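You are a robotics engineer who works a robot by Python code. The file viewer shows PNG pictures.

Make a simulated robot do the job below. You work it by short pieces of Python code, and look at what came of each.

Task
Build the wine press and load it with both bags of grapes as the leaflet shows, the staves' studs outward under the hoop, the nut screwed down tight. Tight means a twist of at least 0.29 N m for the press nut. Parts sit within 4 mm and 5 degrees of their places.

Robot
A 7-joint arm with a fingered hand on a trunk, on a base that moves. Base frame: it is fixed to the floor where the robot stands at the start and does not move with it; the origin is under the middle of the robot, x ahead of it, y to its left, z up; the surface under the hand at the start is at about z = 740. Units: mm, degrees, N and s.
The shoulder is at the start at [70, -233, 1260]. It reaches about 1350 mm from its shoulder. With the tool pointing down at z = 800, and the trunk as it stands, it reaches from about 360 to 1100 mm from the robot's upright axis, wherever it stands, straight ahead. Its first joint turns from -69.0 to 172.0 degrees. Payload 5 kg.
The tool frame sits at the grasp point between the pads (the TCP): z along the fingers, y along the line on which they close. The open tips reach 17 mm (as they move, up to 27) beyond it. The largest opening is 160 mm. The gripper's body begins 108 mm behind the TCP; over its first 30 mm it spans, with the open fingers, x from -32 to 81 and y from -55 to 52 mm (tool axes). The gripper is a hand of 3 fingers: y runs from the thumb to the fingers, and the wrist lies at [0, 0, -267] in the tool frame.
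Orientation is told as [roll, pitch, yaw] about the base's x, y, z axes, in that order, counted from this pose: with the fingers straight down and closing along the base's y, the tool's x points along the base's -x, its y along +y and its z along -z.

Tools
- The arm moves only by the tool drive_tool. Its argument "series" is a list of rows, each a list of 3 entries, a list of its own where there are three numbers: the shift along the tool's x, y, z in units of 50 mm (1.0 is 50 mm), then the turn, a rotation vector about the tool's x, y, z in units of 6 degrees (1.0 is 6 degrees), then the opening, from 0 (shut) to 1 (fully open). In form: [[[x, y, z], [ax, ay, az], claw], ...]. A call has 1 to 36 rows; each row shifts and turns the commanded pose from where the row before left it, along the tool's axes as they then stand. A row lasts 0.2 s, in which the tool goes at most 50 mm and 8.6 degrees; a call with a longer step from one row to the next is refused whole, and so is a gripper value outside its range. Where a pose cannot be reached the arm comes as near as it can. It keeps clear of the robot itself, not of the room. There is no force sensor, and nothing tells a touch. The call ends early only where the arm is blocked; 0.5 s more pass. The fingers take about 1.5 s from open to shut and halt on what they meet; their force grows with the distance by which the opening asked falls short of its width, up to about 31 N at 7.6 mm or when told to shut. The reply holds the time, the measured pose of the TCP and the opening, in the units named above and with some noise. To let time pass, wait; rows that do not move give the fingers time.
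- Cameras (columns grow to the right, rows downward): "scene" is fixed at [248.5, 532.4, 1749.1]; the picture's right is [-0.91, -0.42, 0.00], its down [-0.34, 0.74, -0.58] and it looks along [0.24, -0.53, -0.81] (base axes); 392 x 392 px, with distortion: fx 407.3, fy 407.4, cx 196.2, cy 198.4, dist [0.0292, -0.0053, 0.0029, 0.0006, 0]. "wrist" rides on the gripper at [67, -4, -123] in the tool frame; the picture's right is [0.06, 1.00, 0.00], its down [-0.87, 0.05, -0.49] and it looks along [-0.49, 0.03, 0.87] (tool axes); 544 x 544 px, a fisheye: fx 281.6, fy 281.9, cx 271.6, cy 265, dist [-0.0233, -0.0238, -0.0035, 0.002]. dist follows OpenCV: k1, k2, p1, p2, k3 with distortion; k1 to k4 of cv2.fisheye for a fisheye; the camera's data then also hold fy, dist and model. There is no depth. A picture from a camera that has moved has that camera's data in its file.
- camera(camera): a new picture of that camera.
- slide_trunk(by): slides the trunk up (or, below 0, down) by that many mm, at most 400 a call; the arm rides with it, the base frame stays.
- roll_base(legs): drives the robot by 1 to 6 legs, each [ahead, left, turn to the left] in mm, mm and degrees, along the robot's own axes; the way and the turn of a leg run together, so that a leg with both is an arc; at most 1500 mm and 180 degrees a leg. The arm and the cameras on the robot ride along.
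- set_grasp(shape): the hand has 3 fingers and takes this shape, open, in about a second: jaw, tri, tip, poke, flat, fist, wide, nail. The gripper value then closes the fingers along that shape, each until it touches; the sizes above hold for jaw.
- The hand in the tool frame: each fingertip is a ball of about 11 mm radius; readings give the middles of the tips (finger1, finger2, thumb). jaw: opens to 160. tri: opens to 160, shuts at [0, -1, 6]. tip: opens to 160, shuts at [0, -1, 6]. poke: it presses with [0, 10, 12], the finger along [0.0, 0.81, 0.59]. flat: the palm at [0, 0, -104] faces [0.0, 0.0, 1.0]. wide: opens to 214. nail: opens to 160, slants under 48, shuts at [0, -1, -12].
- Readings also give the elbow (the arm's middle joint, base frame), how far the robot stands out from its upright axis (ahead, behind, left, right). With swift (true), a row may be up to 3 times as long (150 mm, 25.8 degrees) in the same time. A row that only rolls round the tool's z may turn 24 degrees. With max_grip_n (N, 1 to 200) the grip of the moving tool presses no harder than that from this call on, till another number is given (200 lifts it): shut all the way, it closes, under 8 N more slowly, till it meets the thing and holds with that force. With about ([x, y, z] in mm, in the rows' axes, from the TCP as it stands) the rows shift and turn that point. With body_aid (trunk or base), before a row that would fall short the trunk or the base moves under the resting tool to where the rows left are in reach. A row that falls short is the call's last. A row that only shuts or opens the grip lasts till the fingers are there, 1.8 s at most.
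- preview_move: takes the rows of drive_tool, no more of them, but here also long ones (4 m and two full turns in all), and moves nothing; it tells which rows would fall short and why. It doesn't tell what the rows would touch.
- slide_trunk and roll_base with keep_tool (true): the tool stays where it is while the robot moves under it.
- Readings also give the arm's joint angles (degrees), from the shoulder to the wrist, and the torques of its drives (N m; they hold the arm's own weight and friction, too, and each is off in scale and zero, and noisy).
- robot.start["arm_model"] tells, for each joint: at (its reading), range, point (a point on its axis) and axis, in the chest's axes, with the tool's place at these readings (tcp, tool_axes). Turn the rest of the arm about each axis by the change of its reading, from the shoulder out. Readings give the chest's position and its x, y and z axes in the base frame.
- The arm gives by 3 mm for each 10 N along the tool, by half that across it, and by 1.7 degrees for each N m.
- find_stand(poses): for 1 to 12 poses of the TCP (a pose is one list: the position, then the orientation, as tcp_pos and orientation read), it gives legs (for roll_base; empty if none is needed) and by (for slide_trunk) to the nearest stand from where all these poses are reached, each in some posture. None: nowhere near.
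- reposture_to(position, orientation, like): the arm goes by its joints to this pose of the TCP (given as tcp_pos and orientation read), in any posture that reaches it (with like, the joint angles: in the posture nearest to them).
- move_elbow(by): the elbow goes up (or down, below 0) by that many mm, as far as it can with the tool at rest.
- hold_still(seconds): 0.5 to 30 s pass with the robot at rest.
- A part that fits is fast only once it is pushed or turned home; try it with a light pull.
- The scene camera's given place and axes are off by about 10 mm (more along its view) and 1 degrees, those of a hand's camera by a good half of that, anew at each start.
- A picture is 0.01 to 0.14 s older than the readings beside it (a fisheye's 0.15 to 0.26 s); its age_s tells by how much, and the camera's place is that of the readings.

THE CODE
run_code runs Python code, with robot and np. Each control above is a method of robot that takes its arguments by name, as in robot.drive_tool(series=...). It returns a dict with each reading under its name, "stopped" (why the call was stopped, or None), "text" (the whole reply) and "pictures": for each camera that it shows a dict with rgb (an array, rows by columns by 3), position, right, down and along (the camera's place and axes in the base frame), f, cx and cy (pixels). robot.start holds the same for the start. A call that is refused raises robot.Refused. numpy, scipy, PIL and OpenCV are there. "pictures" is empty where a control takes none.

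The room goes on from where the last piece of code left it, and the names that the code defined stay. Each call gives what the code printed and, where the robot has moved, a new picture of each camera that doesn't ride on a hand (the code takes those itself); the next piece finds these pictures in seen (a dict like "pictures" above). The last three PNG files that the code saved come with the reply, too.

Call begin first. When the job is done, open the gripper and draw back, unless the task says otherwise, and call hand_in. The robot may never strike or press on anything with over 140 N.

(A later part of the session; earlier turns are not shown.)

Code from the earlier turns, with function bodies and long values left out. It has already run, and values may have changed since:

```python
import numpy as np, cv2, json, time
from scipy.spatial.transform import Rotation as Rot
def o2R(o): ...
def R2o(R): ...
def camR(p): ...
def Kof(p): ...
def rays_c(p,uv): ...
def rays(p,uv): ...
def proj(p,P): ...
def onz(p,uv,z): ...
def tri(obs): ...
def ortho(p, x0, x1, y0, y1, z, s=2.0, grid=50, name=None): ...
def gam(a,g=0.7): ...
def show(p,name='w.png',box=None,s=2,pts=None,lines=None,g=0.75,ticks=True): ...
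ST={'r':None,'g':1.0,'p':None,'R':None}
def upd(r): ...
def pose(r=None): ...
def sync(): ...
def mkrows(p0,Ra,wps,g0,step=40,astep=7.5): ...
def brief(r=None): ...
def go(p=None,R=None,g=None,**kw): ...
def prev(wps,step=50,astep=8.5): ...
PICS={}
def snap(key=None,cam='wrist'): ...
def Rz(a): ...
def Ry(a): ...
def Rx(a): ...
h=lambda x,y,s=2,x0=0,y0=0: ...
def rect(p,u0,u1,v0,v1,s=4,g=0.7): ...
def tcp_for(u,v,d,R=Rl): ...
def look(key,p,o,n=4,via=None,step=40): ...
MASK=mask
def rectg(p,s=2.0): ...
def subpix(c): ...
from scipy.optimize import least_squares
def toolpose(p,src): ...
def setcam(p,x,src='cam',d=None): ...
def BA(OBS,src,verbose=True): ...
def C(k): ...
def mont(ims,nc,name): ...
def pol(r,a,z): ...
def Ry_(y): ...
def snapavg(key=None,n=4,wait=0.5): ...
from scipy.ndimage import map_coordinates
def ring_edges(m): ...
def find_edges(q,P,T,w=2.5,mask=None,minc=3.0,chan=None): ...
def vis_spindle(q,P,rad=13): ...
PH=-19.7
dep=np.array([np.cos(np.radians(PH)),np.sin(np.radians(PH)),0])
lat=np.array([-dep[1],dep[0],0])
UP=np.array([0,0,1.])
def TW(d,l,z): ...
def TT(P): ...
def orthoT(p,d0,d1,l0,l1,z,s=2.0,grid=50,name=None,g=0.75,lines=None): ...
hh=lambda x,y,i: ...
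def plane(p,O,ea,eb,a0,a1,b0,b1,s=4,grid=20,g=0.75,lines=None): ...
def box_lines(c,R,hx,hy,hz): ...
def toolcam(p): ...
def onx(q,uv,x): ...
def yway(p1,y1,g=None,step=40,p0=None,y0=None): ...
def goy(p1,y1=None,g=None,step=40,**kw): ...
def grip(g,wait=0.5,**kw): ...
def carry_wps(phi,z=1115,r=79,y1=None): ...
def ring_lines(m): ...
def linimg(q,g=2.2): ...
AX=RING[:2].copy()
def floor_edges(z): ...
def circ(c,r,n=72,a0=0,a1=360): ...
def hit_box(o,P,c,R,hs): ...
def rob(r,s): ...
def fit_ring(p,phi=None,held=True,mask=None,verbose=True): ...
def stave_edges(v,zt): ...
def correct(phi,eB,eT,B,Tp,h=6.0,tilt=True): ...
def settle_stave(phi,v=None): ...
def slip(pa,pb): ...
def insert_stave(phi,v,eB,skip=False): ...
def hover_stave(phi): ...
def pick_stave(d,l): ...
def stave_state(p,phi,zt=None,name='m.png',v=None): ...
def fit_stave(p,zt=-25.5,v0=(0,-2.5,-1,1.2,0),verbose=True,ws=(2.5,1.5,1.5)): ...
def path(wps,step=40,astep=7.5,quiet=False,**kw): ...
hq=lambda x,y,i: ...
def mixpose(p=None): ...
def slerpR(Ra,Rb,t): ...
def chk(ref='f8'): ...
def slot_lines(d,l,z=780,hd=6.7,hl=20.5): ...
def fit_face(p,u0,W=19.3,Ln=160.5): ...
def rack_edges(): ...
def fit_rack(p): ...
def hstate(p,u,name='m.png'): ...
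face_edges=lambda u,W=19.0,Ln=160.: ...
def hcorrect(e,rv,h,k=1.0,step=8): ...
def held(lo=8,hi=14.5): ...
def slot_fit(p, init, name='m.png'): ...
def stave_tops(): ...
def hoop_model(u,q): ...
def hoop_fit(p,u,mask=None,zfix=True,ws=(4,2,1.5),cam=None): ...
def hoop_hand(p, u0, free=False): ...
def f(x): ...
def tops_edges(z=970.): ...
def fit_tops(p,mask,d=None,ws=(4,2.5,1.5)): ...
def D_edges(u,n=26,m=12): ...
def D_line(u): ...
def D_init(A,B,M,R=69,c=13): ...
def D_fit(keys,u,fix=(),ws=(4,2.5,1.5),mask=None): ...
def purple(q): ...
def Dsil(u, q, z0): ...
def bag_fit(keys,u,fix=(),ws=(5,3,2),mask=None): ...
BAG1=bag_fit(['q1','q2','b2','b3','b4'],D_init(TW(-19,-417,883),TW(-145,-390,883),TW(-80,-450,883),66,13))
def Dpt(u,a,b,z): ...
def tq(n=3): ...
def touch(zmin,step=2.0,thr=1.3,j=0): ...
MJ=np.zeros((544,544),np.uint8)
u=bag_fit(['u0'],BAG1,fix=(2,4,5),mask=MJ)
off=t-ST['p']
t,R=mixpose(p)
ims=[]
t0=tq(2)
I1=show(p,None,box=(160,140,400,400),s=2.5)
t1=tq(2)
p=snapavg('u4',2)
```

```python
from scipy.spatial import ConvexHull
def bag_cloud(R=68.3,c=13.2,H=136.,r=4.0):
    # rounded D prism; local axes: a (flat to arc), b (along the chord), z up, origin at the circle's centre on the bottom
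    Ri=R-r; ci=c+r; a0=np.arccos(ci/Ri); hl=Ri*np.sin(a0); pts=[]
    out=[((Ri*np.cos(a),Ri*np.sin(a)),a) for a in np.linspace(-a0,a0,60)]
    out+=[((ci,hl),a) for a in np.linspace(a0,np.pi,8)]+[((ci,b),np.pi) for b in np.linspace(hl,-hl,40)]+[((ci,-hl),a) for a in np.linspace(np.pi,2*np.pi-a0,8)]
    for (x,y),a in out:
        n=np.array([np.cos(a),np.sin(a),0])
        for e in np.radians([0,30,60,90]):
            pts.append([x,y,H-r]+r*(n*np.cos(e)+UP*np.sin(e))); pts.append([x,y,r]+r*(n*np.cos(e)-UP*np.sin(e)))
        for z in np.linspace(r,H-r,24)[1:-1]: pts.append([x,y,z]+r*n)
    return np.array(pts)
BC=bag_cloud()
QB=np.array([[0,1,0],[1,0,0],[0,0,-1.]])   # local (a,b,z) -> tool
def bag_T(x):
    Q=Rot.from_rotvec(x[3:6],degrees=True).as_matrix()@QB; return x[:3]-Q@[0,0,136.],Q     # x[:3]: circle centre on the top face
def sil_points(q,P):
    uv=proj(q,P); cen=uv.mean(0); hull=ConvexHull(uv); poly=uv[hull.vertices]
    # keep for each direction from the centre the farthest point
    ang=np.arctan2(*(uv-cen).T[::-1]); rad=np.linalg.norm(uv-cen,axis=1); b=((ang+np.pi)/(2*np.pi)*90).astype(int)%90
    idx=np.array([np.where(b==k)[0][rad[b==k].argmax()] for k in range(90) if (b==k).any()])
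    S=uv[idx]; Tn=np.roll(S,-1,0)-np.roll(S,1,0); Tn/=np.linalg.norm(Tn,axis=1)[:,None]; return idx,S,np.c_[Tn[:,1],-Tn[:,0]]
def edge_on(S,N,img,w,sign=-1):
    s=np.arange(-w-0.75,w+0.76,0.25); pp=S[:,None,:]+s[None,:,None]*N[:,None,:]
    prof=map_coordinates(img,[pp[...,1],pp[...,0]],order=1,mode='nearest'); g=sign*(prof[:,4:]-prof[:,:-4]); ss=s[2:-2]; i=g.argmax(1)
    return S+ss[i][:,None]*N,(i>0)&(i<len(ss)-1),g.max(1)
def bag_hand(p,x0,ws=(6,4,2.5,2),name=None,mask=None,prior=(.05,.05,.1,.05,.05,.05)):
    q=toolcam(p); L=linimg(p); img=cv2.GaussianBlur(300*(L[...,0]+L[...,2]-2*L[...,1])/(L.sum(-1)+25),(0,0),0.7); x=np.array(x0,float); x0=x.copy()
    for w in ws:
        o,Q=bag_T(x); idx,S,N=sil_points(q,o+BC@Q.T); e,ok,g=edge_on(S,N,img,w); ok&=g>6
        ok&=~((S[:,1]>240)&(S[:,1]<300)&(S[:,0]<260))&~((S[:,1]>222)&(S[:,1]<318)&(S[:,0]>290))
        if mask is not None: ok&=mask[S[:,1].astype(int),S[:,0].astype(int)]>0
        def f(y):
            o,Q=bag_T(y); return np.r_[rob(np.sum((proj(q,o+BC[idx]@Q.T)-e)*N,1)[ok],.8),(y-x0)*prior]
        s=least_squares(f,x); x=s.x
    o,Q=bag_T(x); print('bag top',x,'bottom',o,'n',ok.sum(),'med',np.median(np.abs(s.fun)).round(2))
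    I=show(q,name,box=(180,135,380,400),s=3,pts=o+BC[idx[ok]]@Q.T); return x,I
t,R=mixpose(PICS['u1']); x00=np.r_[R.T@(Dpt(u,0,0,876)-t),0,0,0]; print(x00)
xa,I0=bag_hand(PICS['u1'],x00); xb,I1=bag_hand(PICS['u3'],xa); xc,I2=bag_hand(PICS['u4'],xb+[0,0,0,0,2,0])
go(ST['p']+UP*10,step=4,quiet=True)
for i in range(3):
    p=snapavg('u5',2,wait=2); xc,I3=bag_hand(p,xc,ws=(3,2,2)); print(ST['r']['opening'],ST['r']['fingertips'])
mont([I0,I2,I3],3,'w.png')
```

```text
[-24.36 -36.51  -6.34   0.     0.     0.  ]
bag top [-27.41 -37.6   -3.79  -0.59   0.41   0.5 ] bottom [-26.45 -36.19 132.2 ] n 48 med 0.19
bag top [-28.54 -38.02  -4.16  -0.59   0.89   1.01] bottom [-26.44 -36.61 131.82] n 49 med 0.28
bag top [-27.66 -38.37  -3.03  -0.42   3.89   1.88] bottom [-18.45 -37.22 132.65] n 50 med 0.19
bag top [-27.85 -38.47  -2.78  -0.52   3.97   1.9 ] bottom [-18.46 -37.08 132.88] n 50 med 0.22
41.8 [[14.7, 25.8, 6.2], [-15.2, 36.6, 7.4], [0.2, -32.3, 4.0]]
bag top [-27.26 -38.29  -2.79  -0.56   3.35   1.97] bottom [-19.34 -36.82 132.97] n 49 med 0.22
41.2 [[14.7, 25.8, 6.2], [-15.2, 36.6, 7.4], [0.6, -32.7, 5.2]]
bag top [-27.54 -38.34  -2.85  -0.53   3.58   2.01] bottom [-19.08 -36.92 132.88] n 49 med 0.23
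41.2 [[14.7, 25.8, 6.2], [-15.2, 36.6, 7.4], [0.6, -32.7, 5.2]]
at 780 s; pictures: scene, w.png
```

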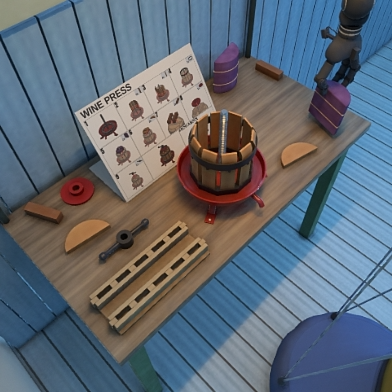

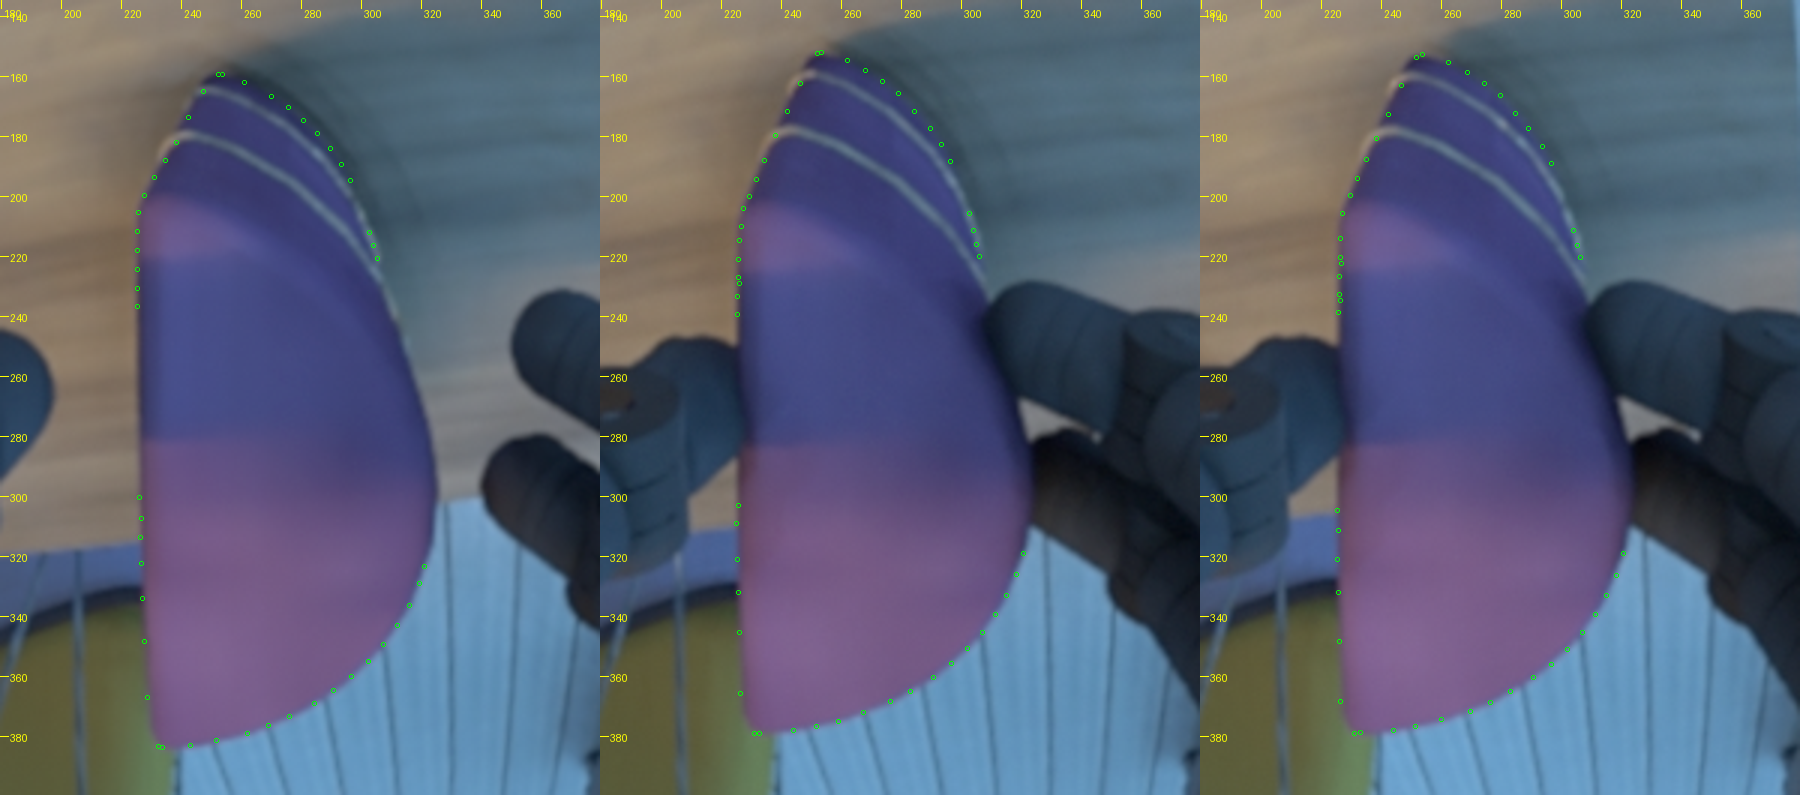

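```python
import inspect
p=snapavg('b1a',3)
xc2,I=bag_hand(p,xc)
I2=show(p,None,s=1.5)
mont([I,I2],2,'a.png')
print([k for k in PICS.keys()][:60])
ims=[show(PICS[k],None,s=1.5) for k in ['l5','l6','l7']]
mont(ims,3,'b.png')
```

```text
bag top [-27.24 -38.32  -2.87  -0.53   3.35   2.03] bottom [-19.33 -36.92 132.89] n 51 med 0.19
['a1', 'a2', 'l1', 'l2', 'l3', 'l4', 'l5', 'l6', 'l7', 'l8', 'l9', 'l10', 'c1', 'c2', 'c3', 'c4', 'c5', 'c6', 'w0', 'd0', 'd1', 'd2', 'd3', 'd4', 'd5', 'r1', 'r2', 'r3', 'r4', 'r5', 's0', 's1', 's2', 's3', 's4', 'i0', 'i1', 'i2', 'i3', 'i4', 'i5', 'i6', 'i7', 'pk', 'pk2', 'h0', 'f0', 't', 'b1', 'b1b', 'b2', 'b3', 'b4', 'f1', 'f2', 'f3', 'f4', 'f5', 'f6', 'f7']
at 781 s; pictures: scene, a.png
```

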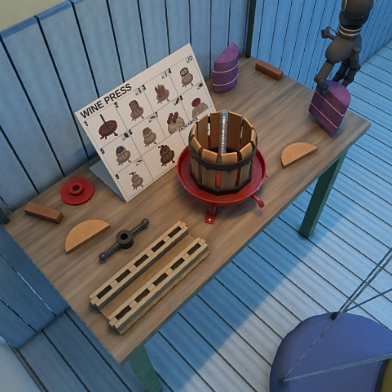

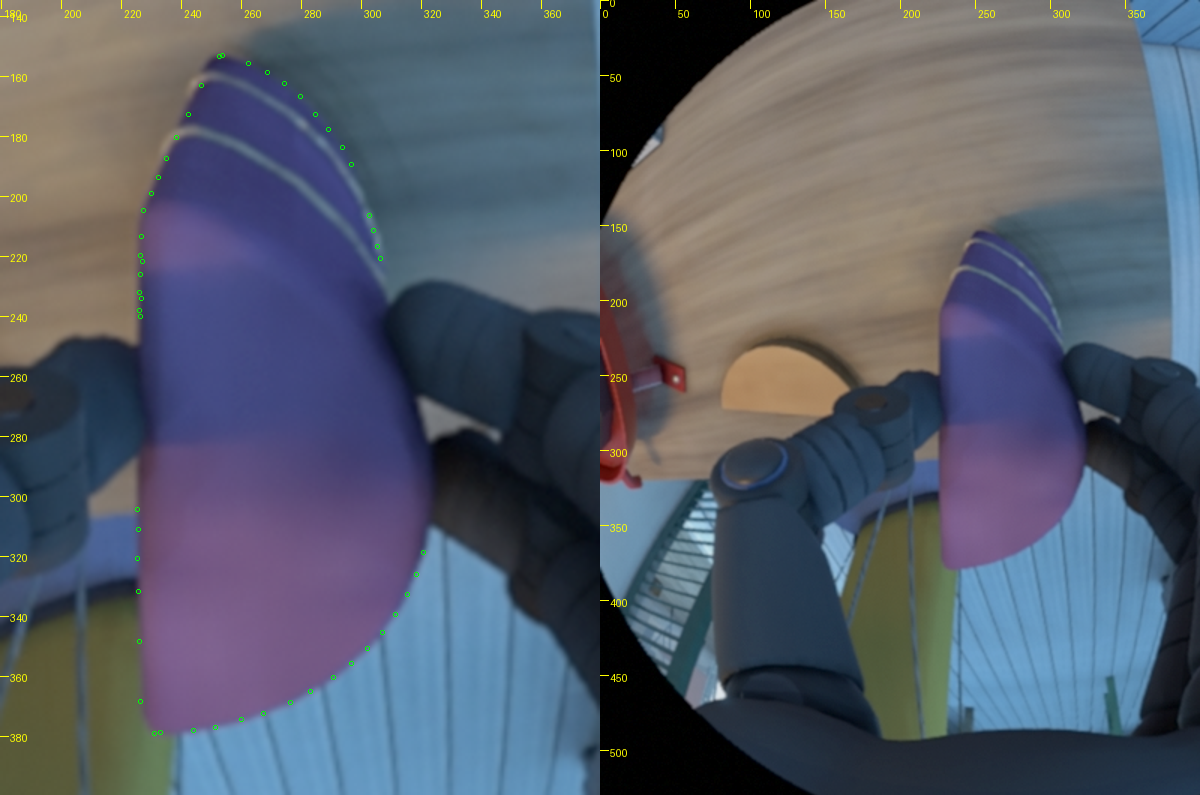

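```python
print(TT(ST['p']))
P1=ST['p'].copy(); P1[2]=1125
wps=[(P1,Ry_(147.6),ST['g']),(TW(-130,-250,1125),Ry_(120),ST['g']),(TW(-130,-27,1125),Ry_(70.3),ST['g']),(TW(-38,-27,1125),Ry_(70.3),ST['g']),(TW(-38,-27,988),Ry_(70.3),ST['g'])]
try:
    print(prev(wps))
except Exception as e: print(e)
```

```text
[ -65.71 -430.63  891.35]
would fall short: row 5 (row 5: joint 1, 2 at its end (1 is at the shoulder); short by 25.0 mm and 0.0 degrees; another posture of the arm reaches the last pose; with body_aid the robot looks for a place from which the rows are in reach)
fingertips at the last pose, as now bent (base frame): [[460.0, -210.0, 981.0], [460.0, -178.0, 980.0], [519.0, -215.0, 982.0]]
{'stopped': None, 'text': 'would fall short: row 5 (row 5: joint 1, 2 at its end (1 is at the shoulder); short by 25.0 mm and 0.0 degrees; another posture of the arm reaches the last pose; with body_aid the robot looks for a place from which the rows are in reach)\nfingertips at the last pose, as now bent (base frame): [[460.0, -210.0, 981.0], [460.0, -178.0, 980.0], [519.0, -215.0, 982.0]]', 'would fall short': 'row 5 (row 5: joint 1, 2 at its end (1 is at the shoulder); short by 25.0 mm and 0.0 degrees; another posture of the arm reaches the last pose; with body_aid the robot looks for a place from which the rows are in reach)', 'fingertips at the last pose, as now bent (base frame)': [[460.0, -210.0, 981.0], [460.0, -178.0, 980.0], [519.0, -215.0, 982.0]], 'pictures': {}}
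at 781 s; pictures: scene
```

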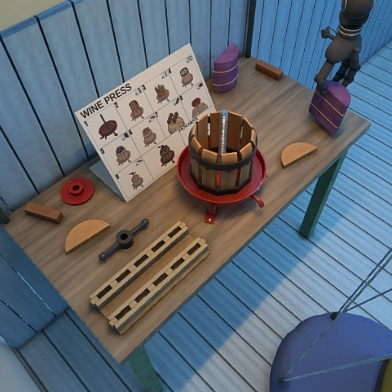

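```python
am=robot.start['arm_model']
print(am if len(str(am))<1500 else str(am)[:1500])
g=ST['g']
def pv(wps):
    import io,contextlib
    with contextlib.redirect_stdout(io.StringIO()):
        try: r=prev(wps)
        except Exception as e: return str(e)
    return r['text'].split('\n')[0]
for name,w in {
 'A':[(TW(-66,-430,1000),Ry_(147.6),g),(TW(20,-330,1125),Ry_(120),g),(TW(-38,-150,1125),Ry_(70.3),g),(TW(-38,-27,1125),Ry_(70.3),g),(TW(-38,-27,988),Ry_(70.3),g)],
 'B':[(TW(-66,-430,1000),Ry_(147.6),g),(TW(0,-400,1050),Ry_(120),g),(TW(0,-300,1125),Ry_(100),g),(TW(-38,-150,1125),Ry_(70.3),g),(TW(-38,-27,1125),Ry_(70.3),g),(TW(-38,-27,988),Ry_(70.3),g)],
 'C':[(TW(-66,-430,950),Ry_(147.6),g),(TW(0,-400,950),Ry_(70.3),g),(TW(0,-400,1125),Ry_(70.3),g),(TW(-38,-150,1125),Ry_(70.3),g),(TW(-38,-27,1125),Ry_(70.3),g),(TW(-38,-27,988),Ry_(70.3),g)],
 }.items():
    print(name,pv(w))
```

```text
{'at': [117.49, -3.5, -95.16, 88.73, -83.7, 27.37, 92.51], 'range': [[-66.0, 170.0], [-23.0, 147.0], [-147.0, 147.0], [2.0, 144.0], [-84.0, 84.0], [-115.0, 115.0], [-172.0, 172.0]], 'point': [[64.2, -144.4, 0.9], [64.2, -232.4, 1.0], [213.0, -222.0, 79.3], [559.8, -160.5, 257.9], [596.3, 263.1, 233.9], [640.3, 264.9, 150.6], [640.8, 264.9, 95.6]], 'axis': [[0.0, -1.0, 0.0007], [0.4656, -0.0006, -0.885], [0.8833, 0.0613, 0.4647], [-0.4686, 0.0903, 0.8788], [0.8834, 0.0393, 0.467], [-0.0438, 0.999, -0.0012], [0.0083, -0.0008, -1.0]], 'slides': [False, False, False, False, False, False, False], 'tcp': [642.5, 264.7, -116.2], 'tool_axes': [[-1.0, -0.0001, -0.0083], [-0.0001, 1.0, -0.0008], [0.0083, -0.0008, -1.0]]}
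A every row is in reach
B every row is in reach
C would fall short: row 6 (row 6: joint 1, 2 at its end (1 is at the shoulder); short by 24.0 mm and 0.0 degrees; another posture of the arm reaches the last pose; with body_aid the robot looks for a place from which the rows are in reach)
at 781 s; pictures: scene
```

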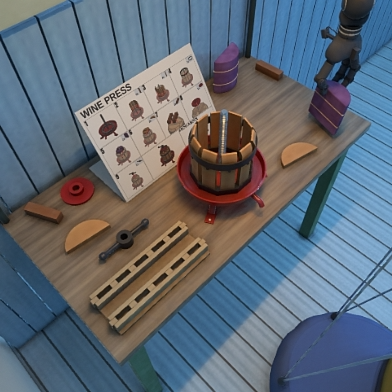

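```python
goy(TW(-66,-430,1000),147.6,step=15)
p=snapavg('b1b',2); xc2,I=bag_hand(p,xc2); print(ST['r']['opening'])
goy(TW(20,-330,1125),120,step=18)
p=snapavg('b1c',2); xc2,I2=bag_hand(p,xc2); print(ST['r']['opening'])
mont([I,I2],2,'a.png')
```

```text
at [ 325.6 -573.5 1000.7] err [ 0.57 -0.24  0.7 ] aerr [-0.42  0.27  0.4 ] open 41.6 q [75.8, 93.0, -97.6, 124.8, -71.8, -12.2, -118.5]
bag top [-27.68 -38.3   -2.45  -0.19   4.11   2.07] bottom [-17.93 -37.67 133.2 ] n 50 med 0.24
41.6
at [ 442.6 -509.7 1125.1] err [ 2.89 -1.59  0.1 ] aerr [-0.42  0.33  0.2 ] open 41.1 q [88.5, 80.5, -95.0, 122.3, -85.1, -4.2, -79.0]
bag top [-26.85 -38.32  -2.99  -0.03   4.21   2.51] bottom [-16.87 -38.03 132.64] n 51 med 0.28
41.1
at 787 s; pictures: scene, a.png
```

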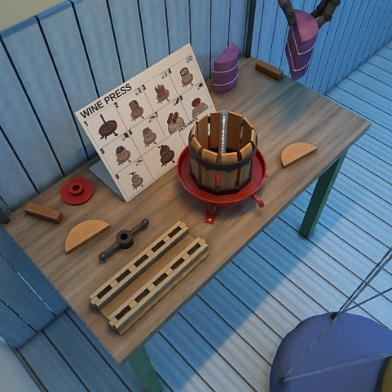

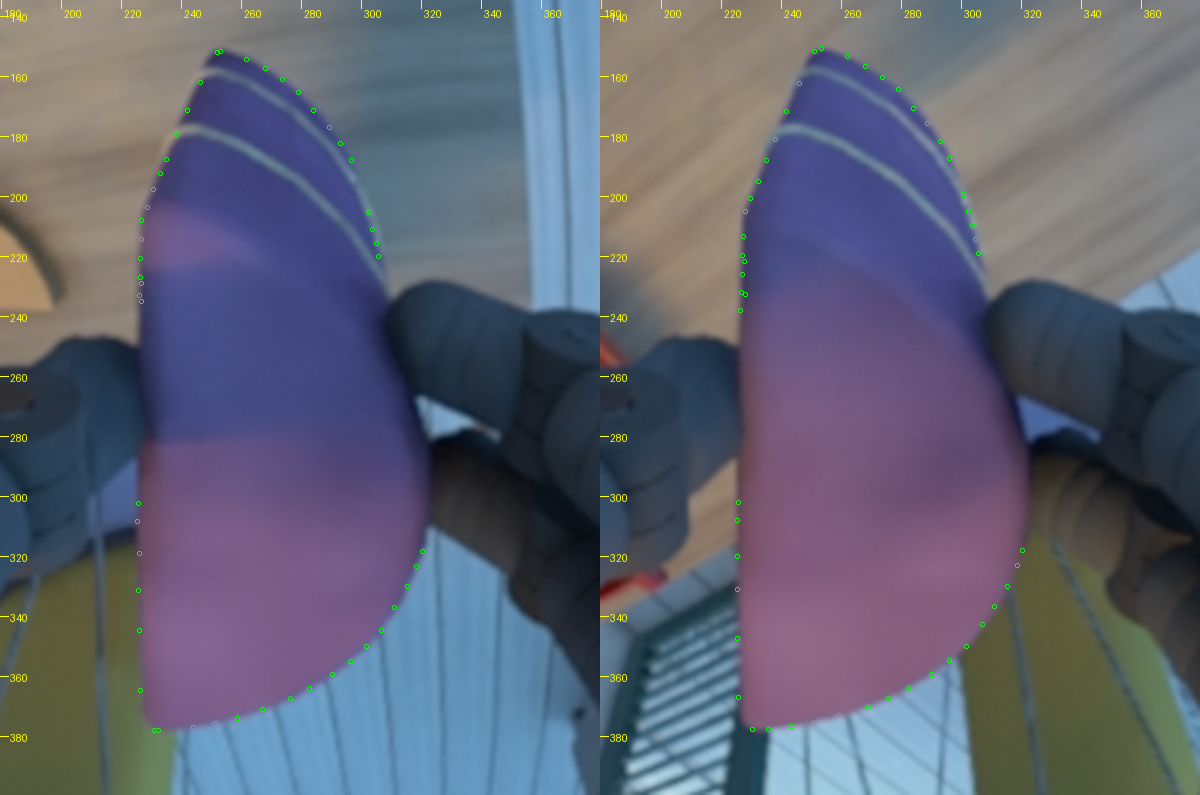

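```python
print(pv([(TW(-55,-150,1125),Ry_(70.3),g),(TW(-55,-27,1125),Ry_(70.3),g),(TW(-38,-27,1125),Ry_(70.3),g),(TW(-38,-27,988),Ry_(70.3),g)]))
goy(TW(-55,-150,1125),70.3,step=18)
goy(TW(-55,-27,1125),70.3,step=18)
p=snapavg('b1d',3); xc2,I2=bag_hand(p,xc2); print(ST['r']['opening'])
mont([show(p,None,s=1.5),I2],2,'a.png')
```

```text
every row is in reach
at [ 431.7 -312.1 1124. ] err [ 1.93  1.26 -1.  ] aerr [-0.31  0.32  0.4 ] open 40.9 q [103.6, 60.7, -117.4, 133.4, -74.7, -5.7, -0.8]
at [ 474.8 -198.7 1122.4] err [ 3.56 -1.14 -2.6 ] aerr [-0.12  0.26 -0.  ] open 40.9 q [100.3, 46.0, -113.1, 129.7, -73.7, -4.4, 10.9]
bag top [-29.38 -38.82  -1.04  -0.9    6.54   2.31] bottom [-13.93 -36.37 134.05] n 51 med 0.32
40.9
at 792 s; pictures: scene, a.png
```

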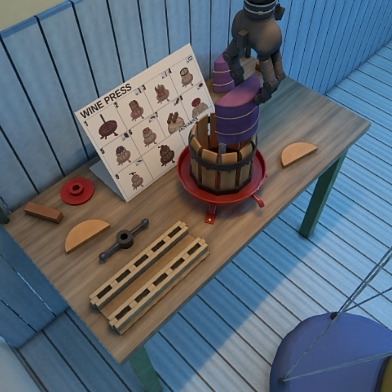

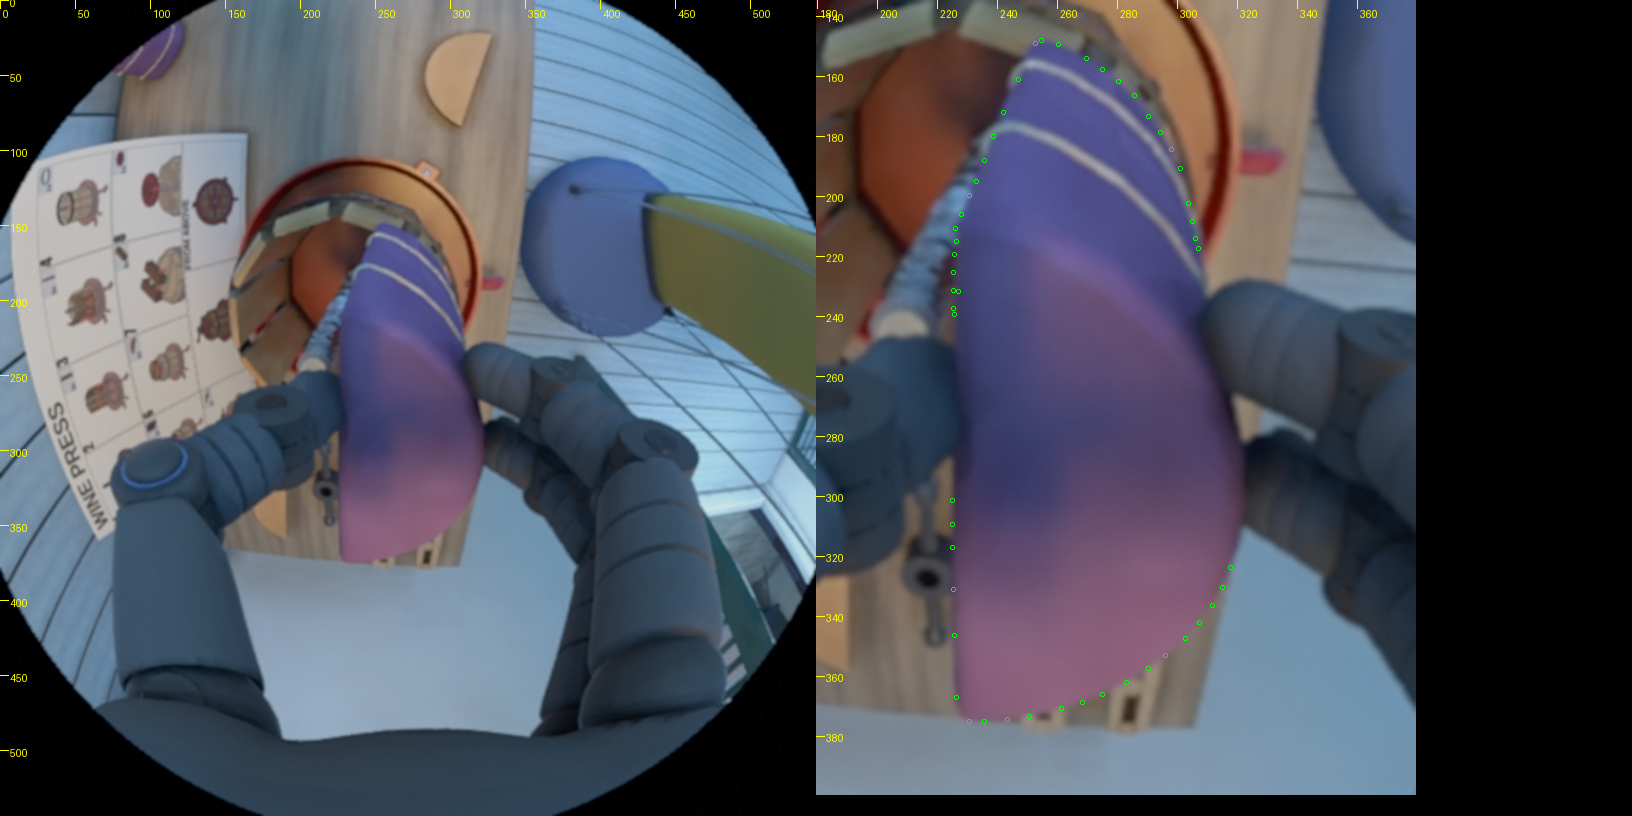

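```python
print(QB)
MB=MASK.copy()
cv2.fillPoly(MB,[np.array([(215,390),(215,200),(240,135),(275,140),(320,200),(335,300),(320,390)])],0)
cv2.fillPoly(MB,[np.array([(60,300),(150,250),(225,240),(225,330),(190,500),(60,500)])],0)
cv2.fillPoly(MB,[np.array([(300,220),(400,230),(500,300),(500,500),(330,500)])],0)
def bag_target(x,zb,th,off=0.):
    y=x.copy(); y[3:5]-=[-0.5,0.4]
    o,Q=bag_T(x); _,Qy=bag_T(y)
    Qw=Rz(th); R=Qw@Qy.T
    return np.array([AX[0],AX[1],zb])+Qw@[off,0,0]-R@o,R
t,R,cam=fit_tops(p,MB)
print('true-cmd',t-ST['p'],Rot.from_matrix(R@ST['R'].T).as_rotvec(degrees=True))
dP=t-ST['p']; dR=R@ST['R'].T
Pt,Rt=bag_target(xc2,985,PH+180,off=3.0)
print(TT(Pt),R2o(Rt))
go(Pt-dP,dR.T@Rt,step=8,astep=3)
p=snapavg('b1e',3); xc2,I2=bag_hand(p,xc2); print(ST['r']['opening'])
t,R,cam=fit_tops(p,MB); o,Q=bag_T(xc2); print('bottom',TT(t+R@o),'top',TT(t+R@xc2[:3]),'yaw',np.degrees(np.arctan2((R@Q)[1,0],(R@Q)[0,0]))-PH)
mont([show(cam,None,box=(130,100,350,320),s=3.5,pts=tops_edges()[0]),I2],2,'a.png')
```

```text
[[ 0.  1.  0.]
 [ 1.  0.  0.]
 [ 0.  0. -1.]]
tops d [ 0.54 -1.41  0.83] 32 0.23
true-cmd [ 3.92 -1.05  1.57] [-0.13  0.08  0.06]
[ -39.42  -29.65 1116.46] [-0.53 -6.13 72.64]
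at [ 483.5 -204.8 1113.7] err [ 2.41 -0.54 -1.19] aerr [-0.28  0.37  0.24] open 40.9 q [98.4, 51.1, -112.4, 129.4, -68.7, -6.6, 2.6]
bag top [-28.14 -38.55  -1.08  -0.52   7.11   2.58] bottom [-11.33 -36.95 133.87] n 45 med 0.22
40.9
tops d [1.05 2.09 0.44] 38 0.22
bottom [ -2.45  -2.4  984.03] top [  -1.88    0.28 1120.  ] yaw 179.88005366547966
at 794 s; pictures: scene, a.png
```

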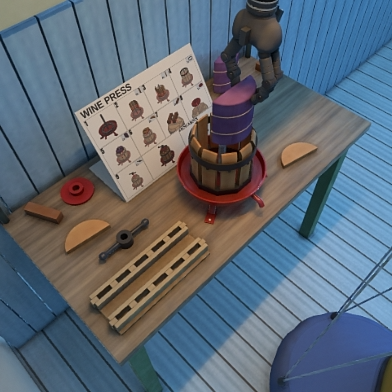

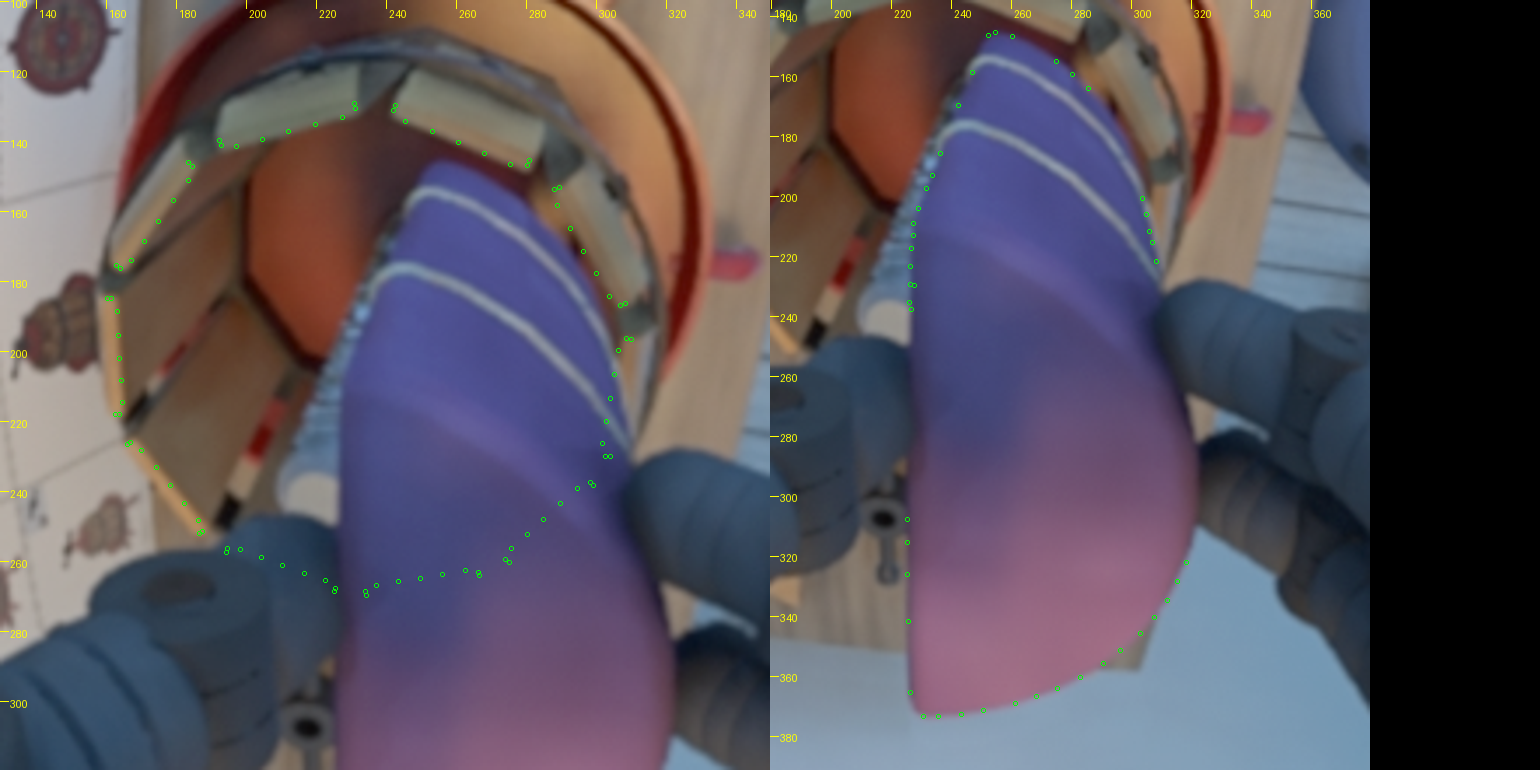

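```python
def bag_step(zb,th,off=0.5,key='bb',step=8):
    global xc2,t,R,cam,p
    dP=t-ST['p']; dR=R@ST['R'].T
    Pt,Rt=bag_target(xc2,zb,th,off=off); Pc=Pt-dP
    P0=Pc.copy(); P0[2]=ST['p'][2]
    path([(P0,dR.T@Rt,ST['g'],4),(Pc,dR.T@Rt,ST['g'],step)],astep=3)
    p=snapavg(key,2); xc2,I2=bag_hand(p,xc2); print(ST['r']['opening'],ST['r']['joint torques'])
    t,R,cam=fit_tops(p,MB); o,Q=bag_T(xc2); print('TCP',TT(t),'bottom',TT(t+R@o),'top',TT(t+R@xc2[:3]),'yaw',np.degrees(np.arctan2((R@Q)[1,0],(R@Q)[0,0]))-PH)
    mont([show(cam,None,box=(90,60,390,360),s=2.6,pts=tops_edges()[0]),I2],2,'a.png')
print(ST['r']['joint torques'])
bag_step(945,PH+180)
```

```text
[28.7, -3.65, 24.63, 3.85, 1.02, 0.37, -0.43]
at [ 487.9 -204.7 1076.4] err [ 4.15 -0.19  0.73] aerr [0.07 0.24 0.02] open 40.9 q [94.4, 51.7, -112.9, 127.4, -65.8, -9.8, -0.6]
bag top [-27.8  -38.74  -0.64  -0.83   7.38   2.75] bottom [-10.4  -36.35 134.22] n 49 med 0.37
40.9 [28.77, -1.31, 24.76, 4.47, 1.19, 0.51, -0.55]
tops d [ 0.93 -0.32  1.14] 34 0.2
TCP [ -36.27  -28.79 1076.23] bottom [ -0.77  -0.59 944.37] top [   1.28    0.32 1080.35] yaw 179.7000101362808
at 797 s; pictures: scene, a.png
```

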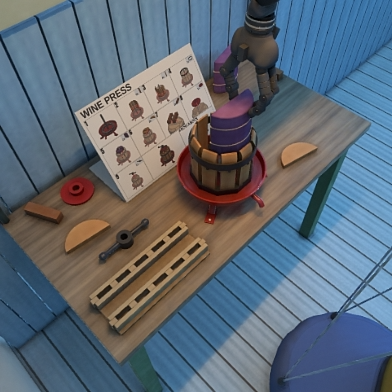

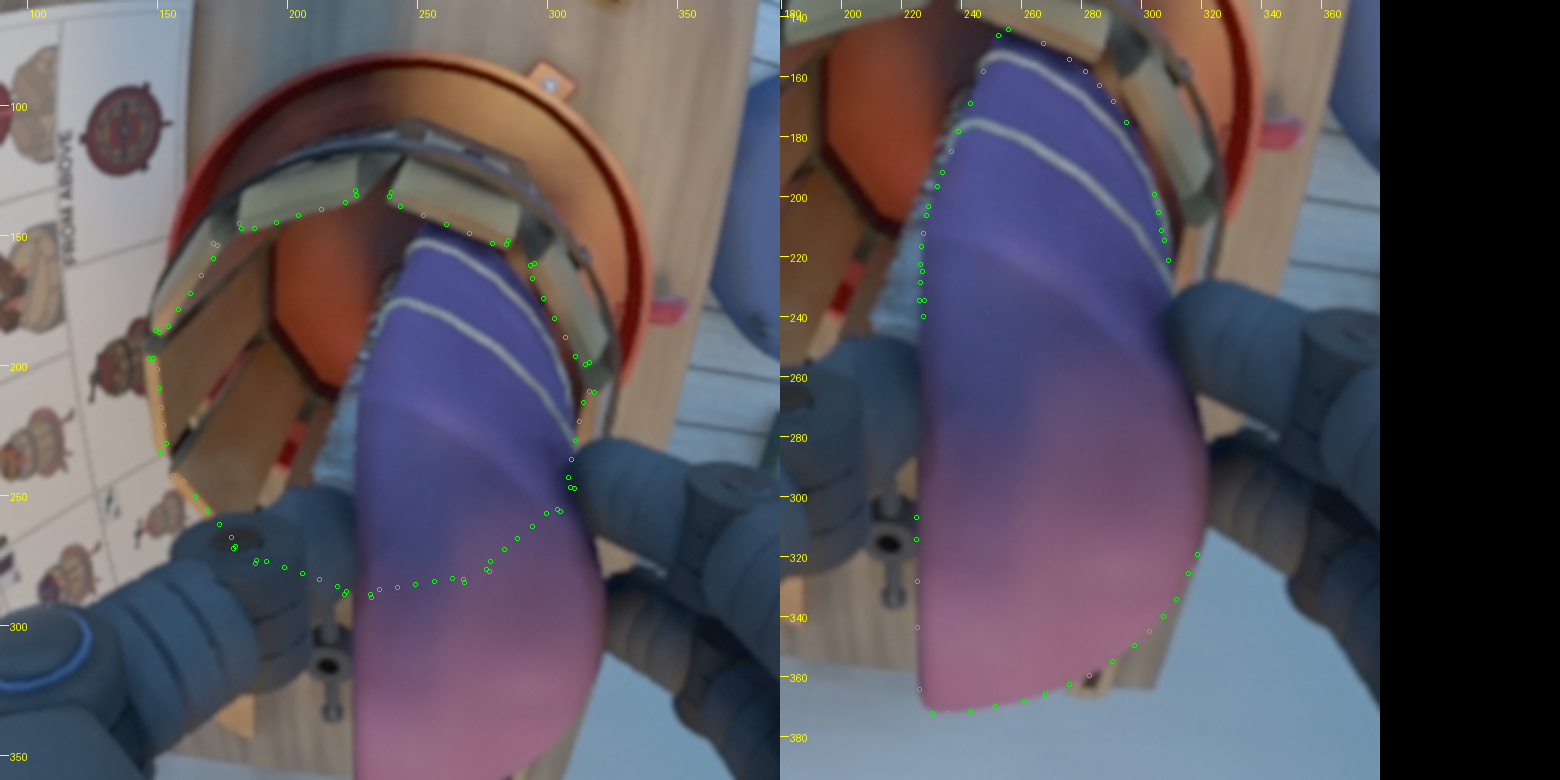

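```python
bag_step(895,PH+180,off=0.5)
for q in [(0,-33,5),(0,-45,-20),(0,-58,-58),(15,26,6),(-15,36,7)]:
    print(q,TT(t+R@np.array(q)))
```

```text
at [ 486.2 -204.7 1025.2] err [ 2.69 -0.75 -0.88] aerr [-0.25  0.1   0.22] open 40.9 q [90.4, 50.5, -114.8, 125.1, -62.7, -14.3, -3.3]
bag top [-26.63 -38.7   -1.25  -0.63   7.72   2.89] bottom [ -8.42 -36.76 133.51] n 41 med 0.26
40.9 [29.37, -0.54, 24.13, 5.74, 1.07, 0.5, -0.51]
tops d [ 0.92 -0.37  1.84] 24 0.22
TCP [ -37.33  -29.18 1026.21] bottom [  0.01  -3.35 895.11] top [  -0.08   -0.93 1031.09] yaw 180.07381733113147
(0, -33, 5) [  -4.33  -26.91 1021.71]
(0, -45, -20) [   7.45  -29.22 1046.7 ]
(0, -58, -58) [  20.13  -32.99 1084.62]
(15, 26, 6) [ -62.46  -44.68 1018.14]
(-15, 36, 7) [ -74.    -15.32 1020.49]
at 799 s; pictures: scene, a.png
```

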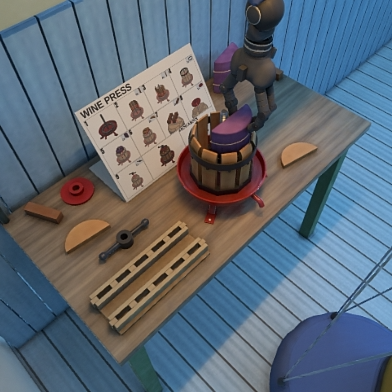

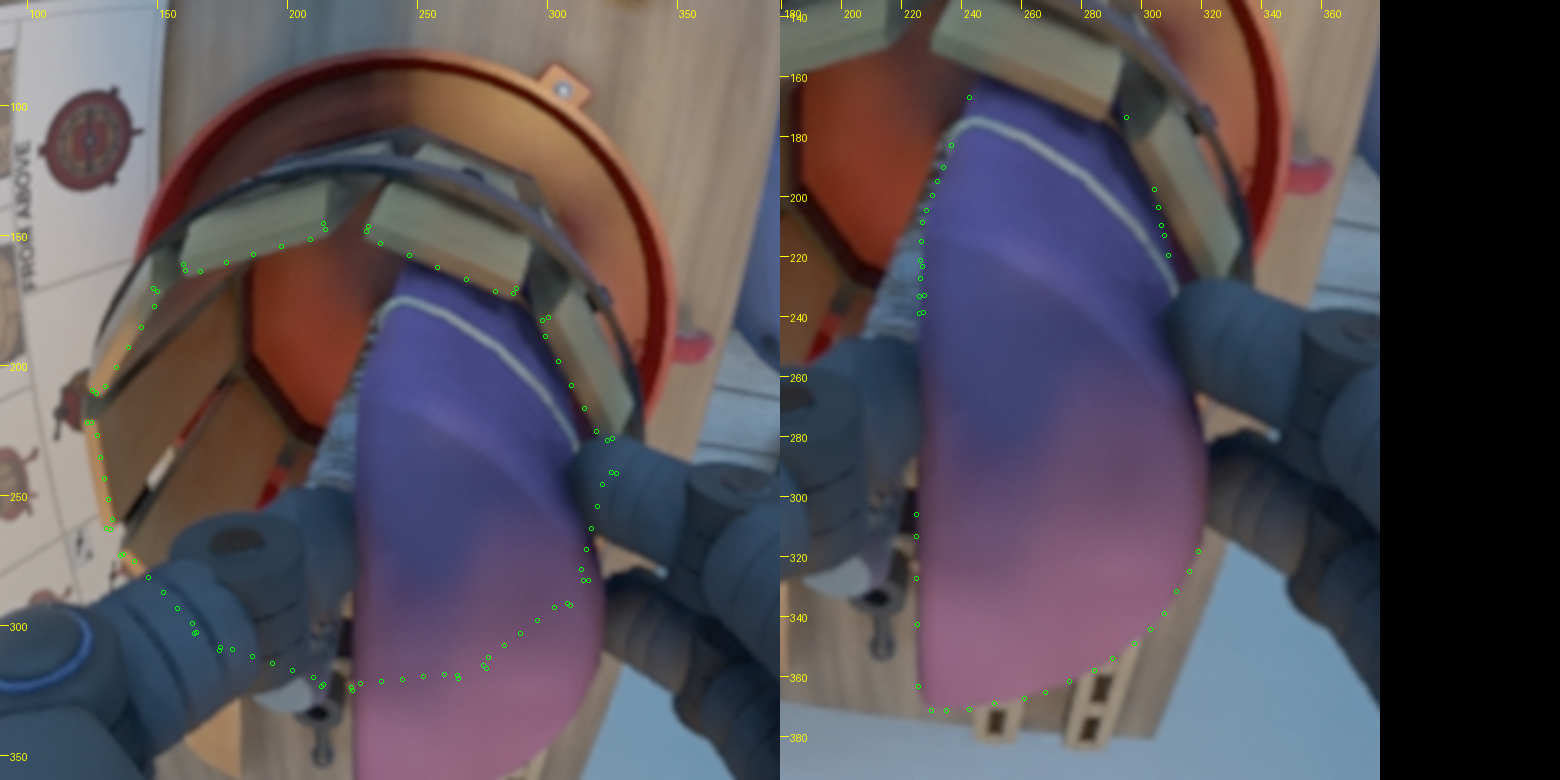

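```python
go(ST['p']-UP*35+lat*1.0-dep*0.5,step=7)
p=snapavg('bb2',2); xc2,I2=bag_hand(p,xc2); print(ST['r']['opening'],ST['r']['joint torques'])
t,R,cam=fit_tops(p,MB); o,Q=bag_T(xc2); print('TCP',TT(t),'bottom',TT(t+R@o),'top',TT(t+R@xc2[:3]),'yaw',np.degrees(np.arctan2((R@Q)[1,0],(R@Q)[0,0]))-PH)
mont([show(cam,None,box=(90,60,390,360),s=2.6,pts=tops_edges()[0]),I2],2,'a.png')
```

```text
at [ 484.6 -203.2  993.6] err [ 1.23 -0.36  2.52] aerr [-0.25  0.1   0.22] open 41.3 q [87.2, 49.9, -115.2, 123.1, -60.7, -16.6, -5.3]
bag top [-26.84 -38.72   0.83  -1.75   8.02   2.62] bottom [ -7.97 -34.16 135.43] n 36 med 0.21
41.3 [29.16, 0.07, 23.92, 6.17, 1.13, 0.51, -0.47]
tops d [ 0.87 -0.49  1.16] 21 0.24
TCP [-37.85 -28.6  994.44] bottom [ -3.17  -3.05 861.34] top [ -0.57   0.07 997.27] yaw 180.37178245854534
at 802 s; pictures: scene, a.png
```

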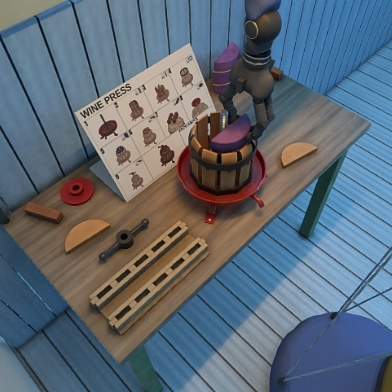

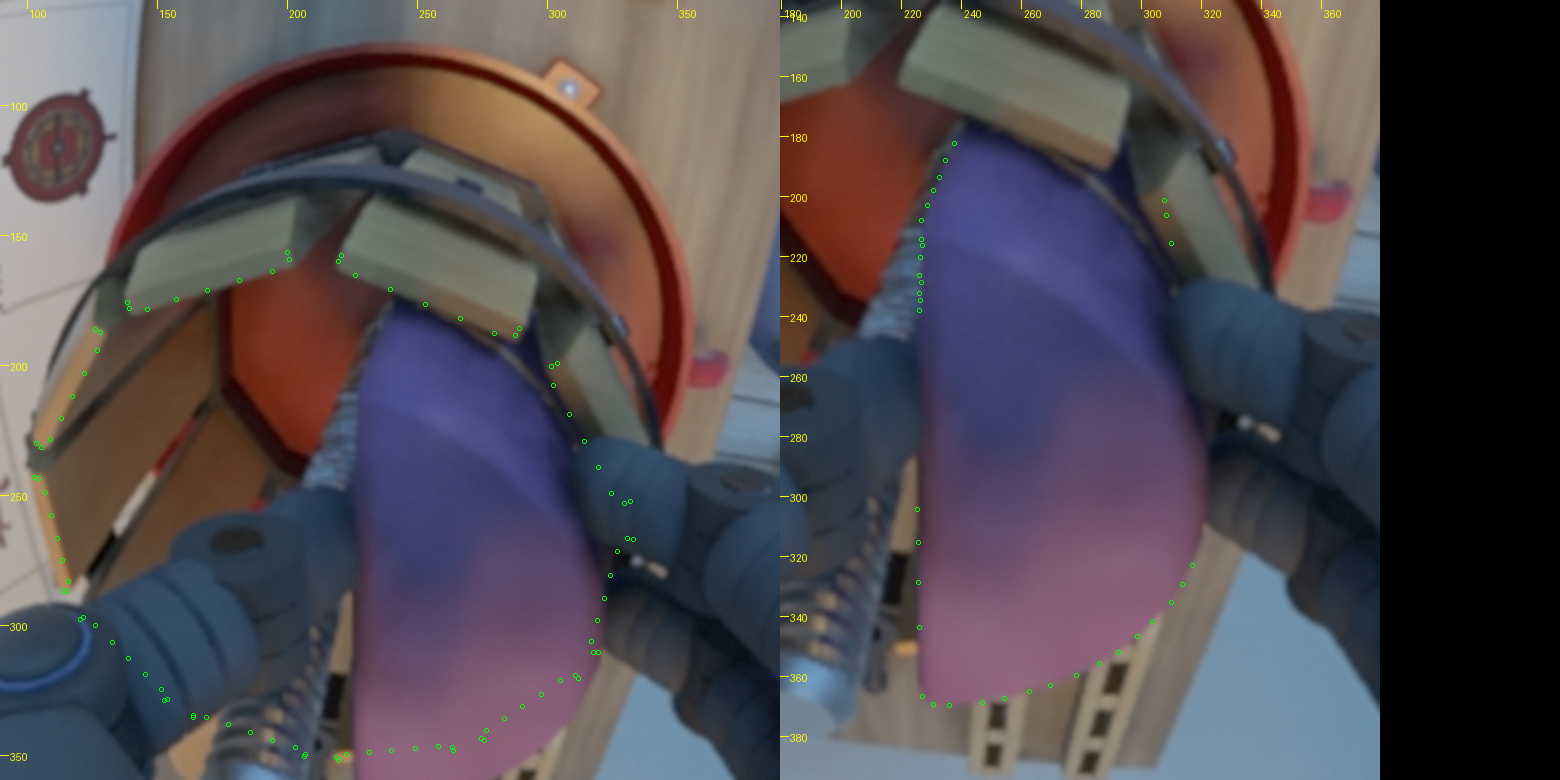

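```python
go(ST['p']-UP*3.5,step=4)
for gg in (40,44,48,52,60):
    grip(gg/160,wait=0.5)
p=snapavg('bb3',3)
t,R,cam=fit_tops(p,MB)
show(cam,'a.png',box=(90,60,420,400),s=2.6)
```

```text
at [ 486.  -203.   988.8] err [ 2.63 -0.16  1.22] aerr [-0.25  0.1   0.22] open 41.3 q [86.8, 49.8, -115.1, 122.7, -60.5, -16.7, -5.6]
open 41.9 [[14.5, 27.7, 6.4], [-15.2, 36.6, 7.4], [0.2, -33.6, 4.5]] None
open 43.8 [[15.2, 32.5, 6.4], [-15.1, 33.1, 7.8], [0.5, -34.0, 4.8]] None
open 46.4 [[14.6, 33.7, 5.3], [-14.9, 34.1, 7.3], [0.7, -36.9, 4.8]] None
open 50.9 [[14.9, 36.3, 5.4], [-15.3, 36.6, 6.8], [0.5, -38.6, 4.2]] None
open 58.9 [[15.2, 40.0, 5.2], [-14.7, 39.9, 6.8], [-0.2, -41.8, 5.3]] None
tops d [1.12 0.07 1.3 ] 21 0.33
at 809 s; pictures: scene, a.png
```

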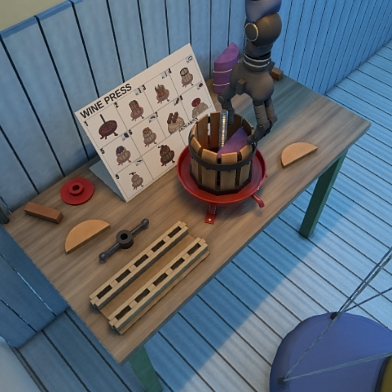

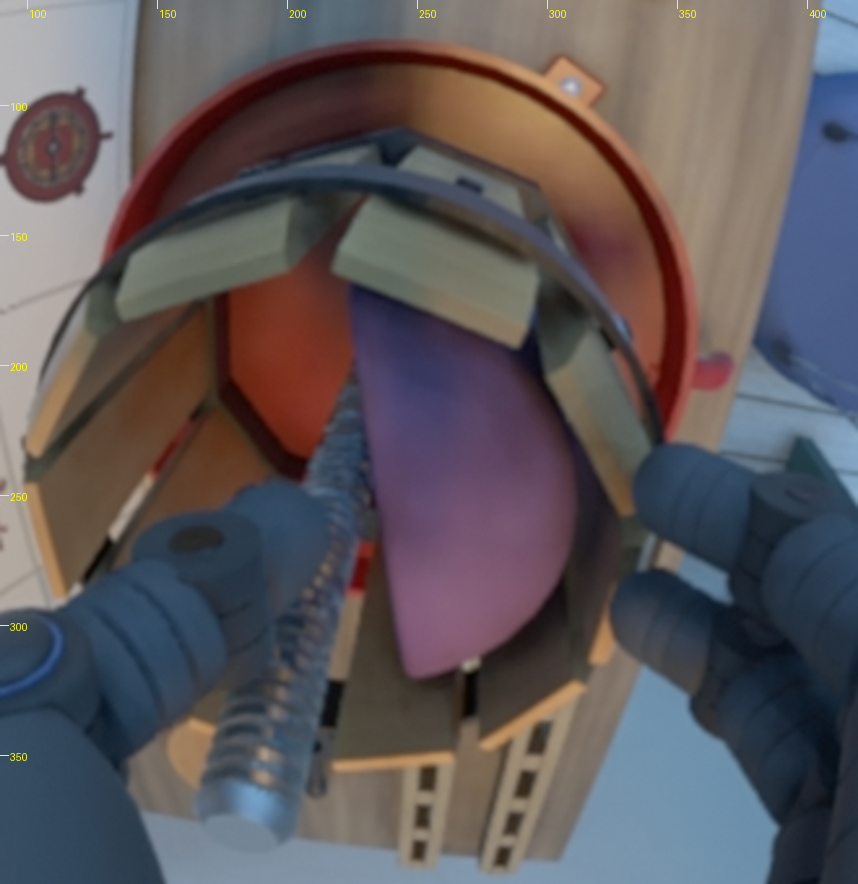

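```python
go(ST['p']-lat*5+UP*5,step=5)
go(ST['p']+UP*80,step=20)
go(TW(-20,40,1075),Ry_(70.3),g=0.9); ST['yaw']=70.3
p=snapavg('bb4',3)
t,R,cam=fit_tops(p,MASK)
u=np.array([AX[0],AX[1],943.7,PH+180,68.3,13.2])
I1=show(cam,None,box=(130,130,420,420),s=3,lines=[D_line(u)])
I2=orthoT(cam,-100,100,-100,100,943.7,s=4,grid=20,lines=[[TT(q) for q in D_line(u)]])
mont([I1,I2],2,'a.png')
```

```text
at [ 482.9 -209.6  993.9] err [ 1.21 -2.05  1.32] aerr [ 0.11 -0.11  0.21] open 58.9 q [87.0, 50.8, -114.9, 123.1, -60.5, -16.5, -6.2]
at [ 485.9 -209.3 1072.3] err [ 4.21 -1.75 -0.28] aerr [-0.03  0.14  0.13] open 58.9 q [92.8, 52.4, -111.2, 127.5, -66.9, -10.7, -1.5]
at [ 531.4 -144.5 1074.2] err [ 4.63  1.78 -0.8 ] aerr [-0.28  0.42  0.1 ] open 144.5 q [93.0, 38.8, -109.7, 119.5, -73.7, -6.6, 8.4]
tops d [-0.3  -1.54 -0.08] 87 0.2
at 814 s; pictures: scene, a.png
```

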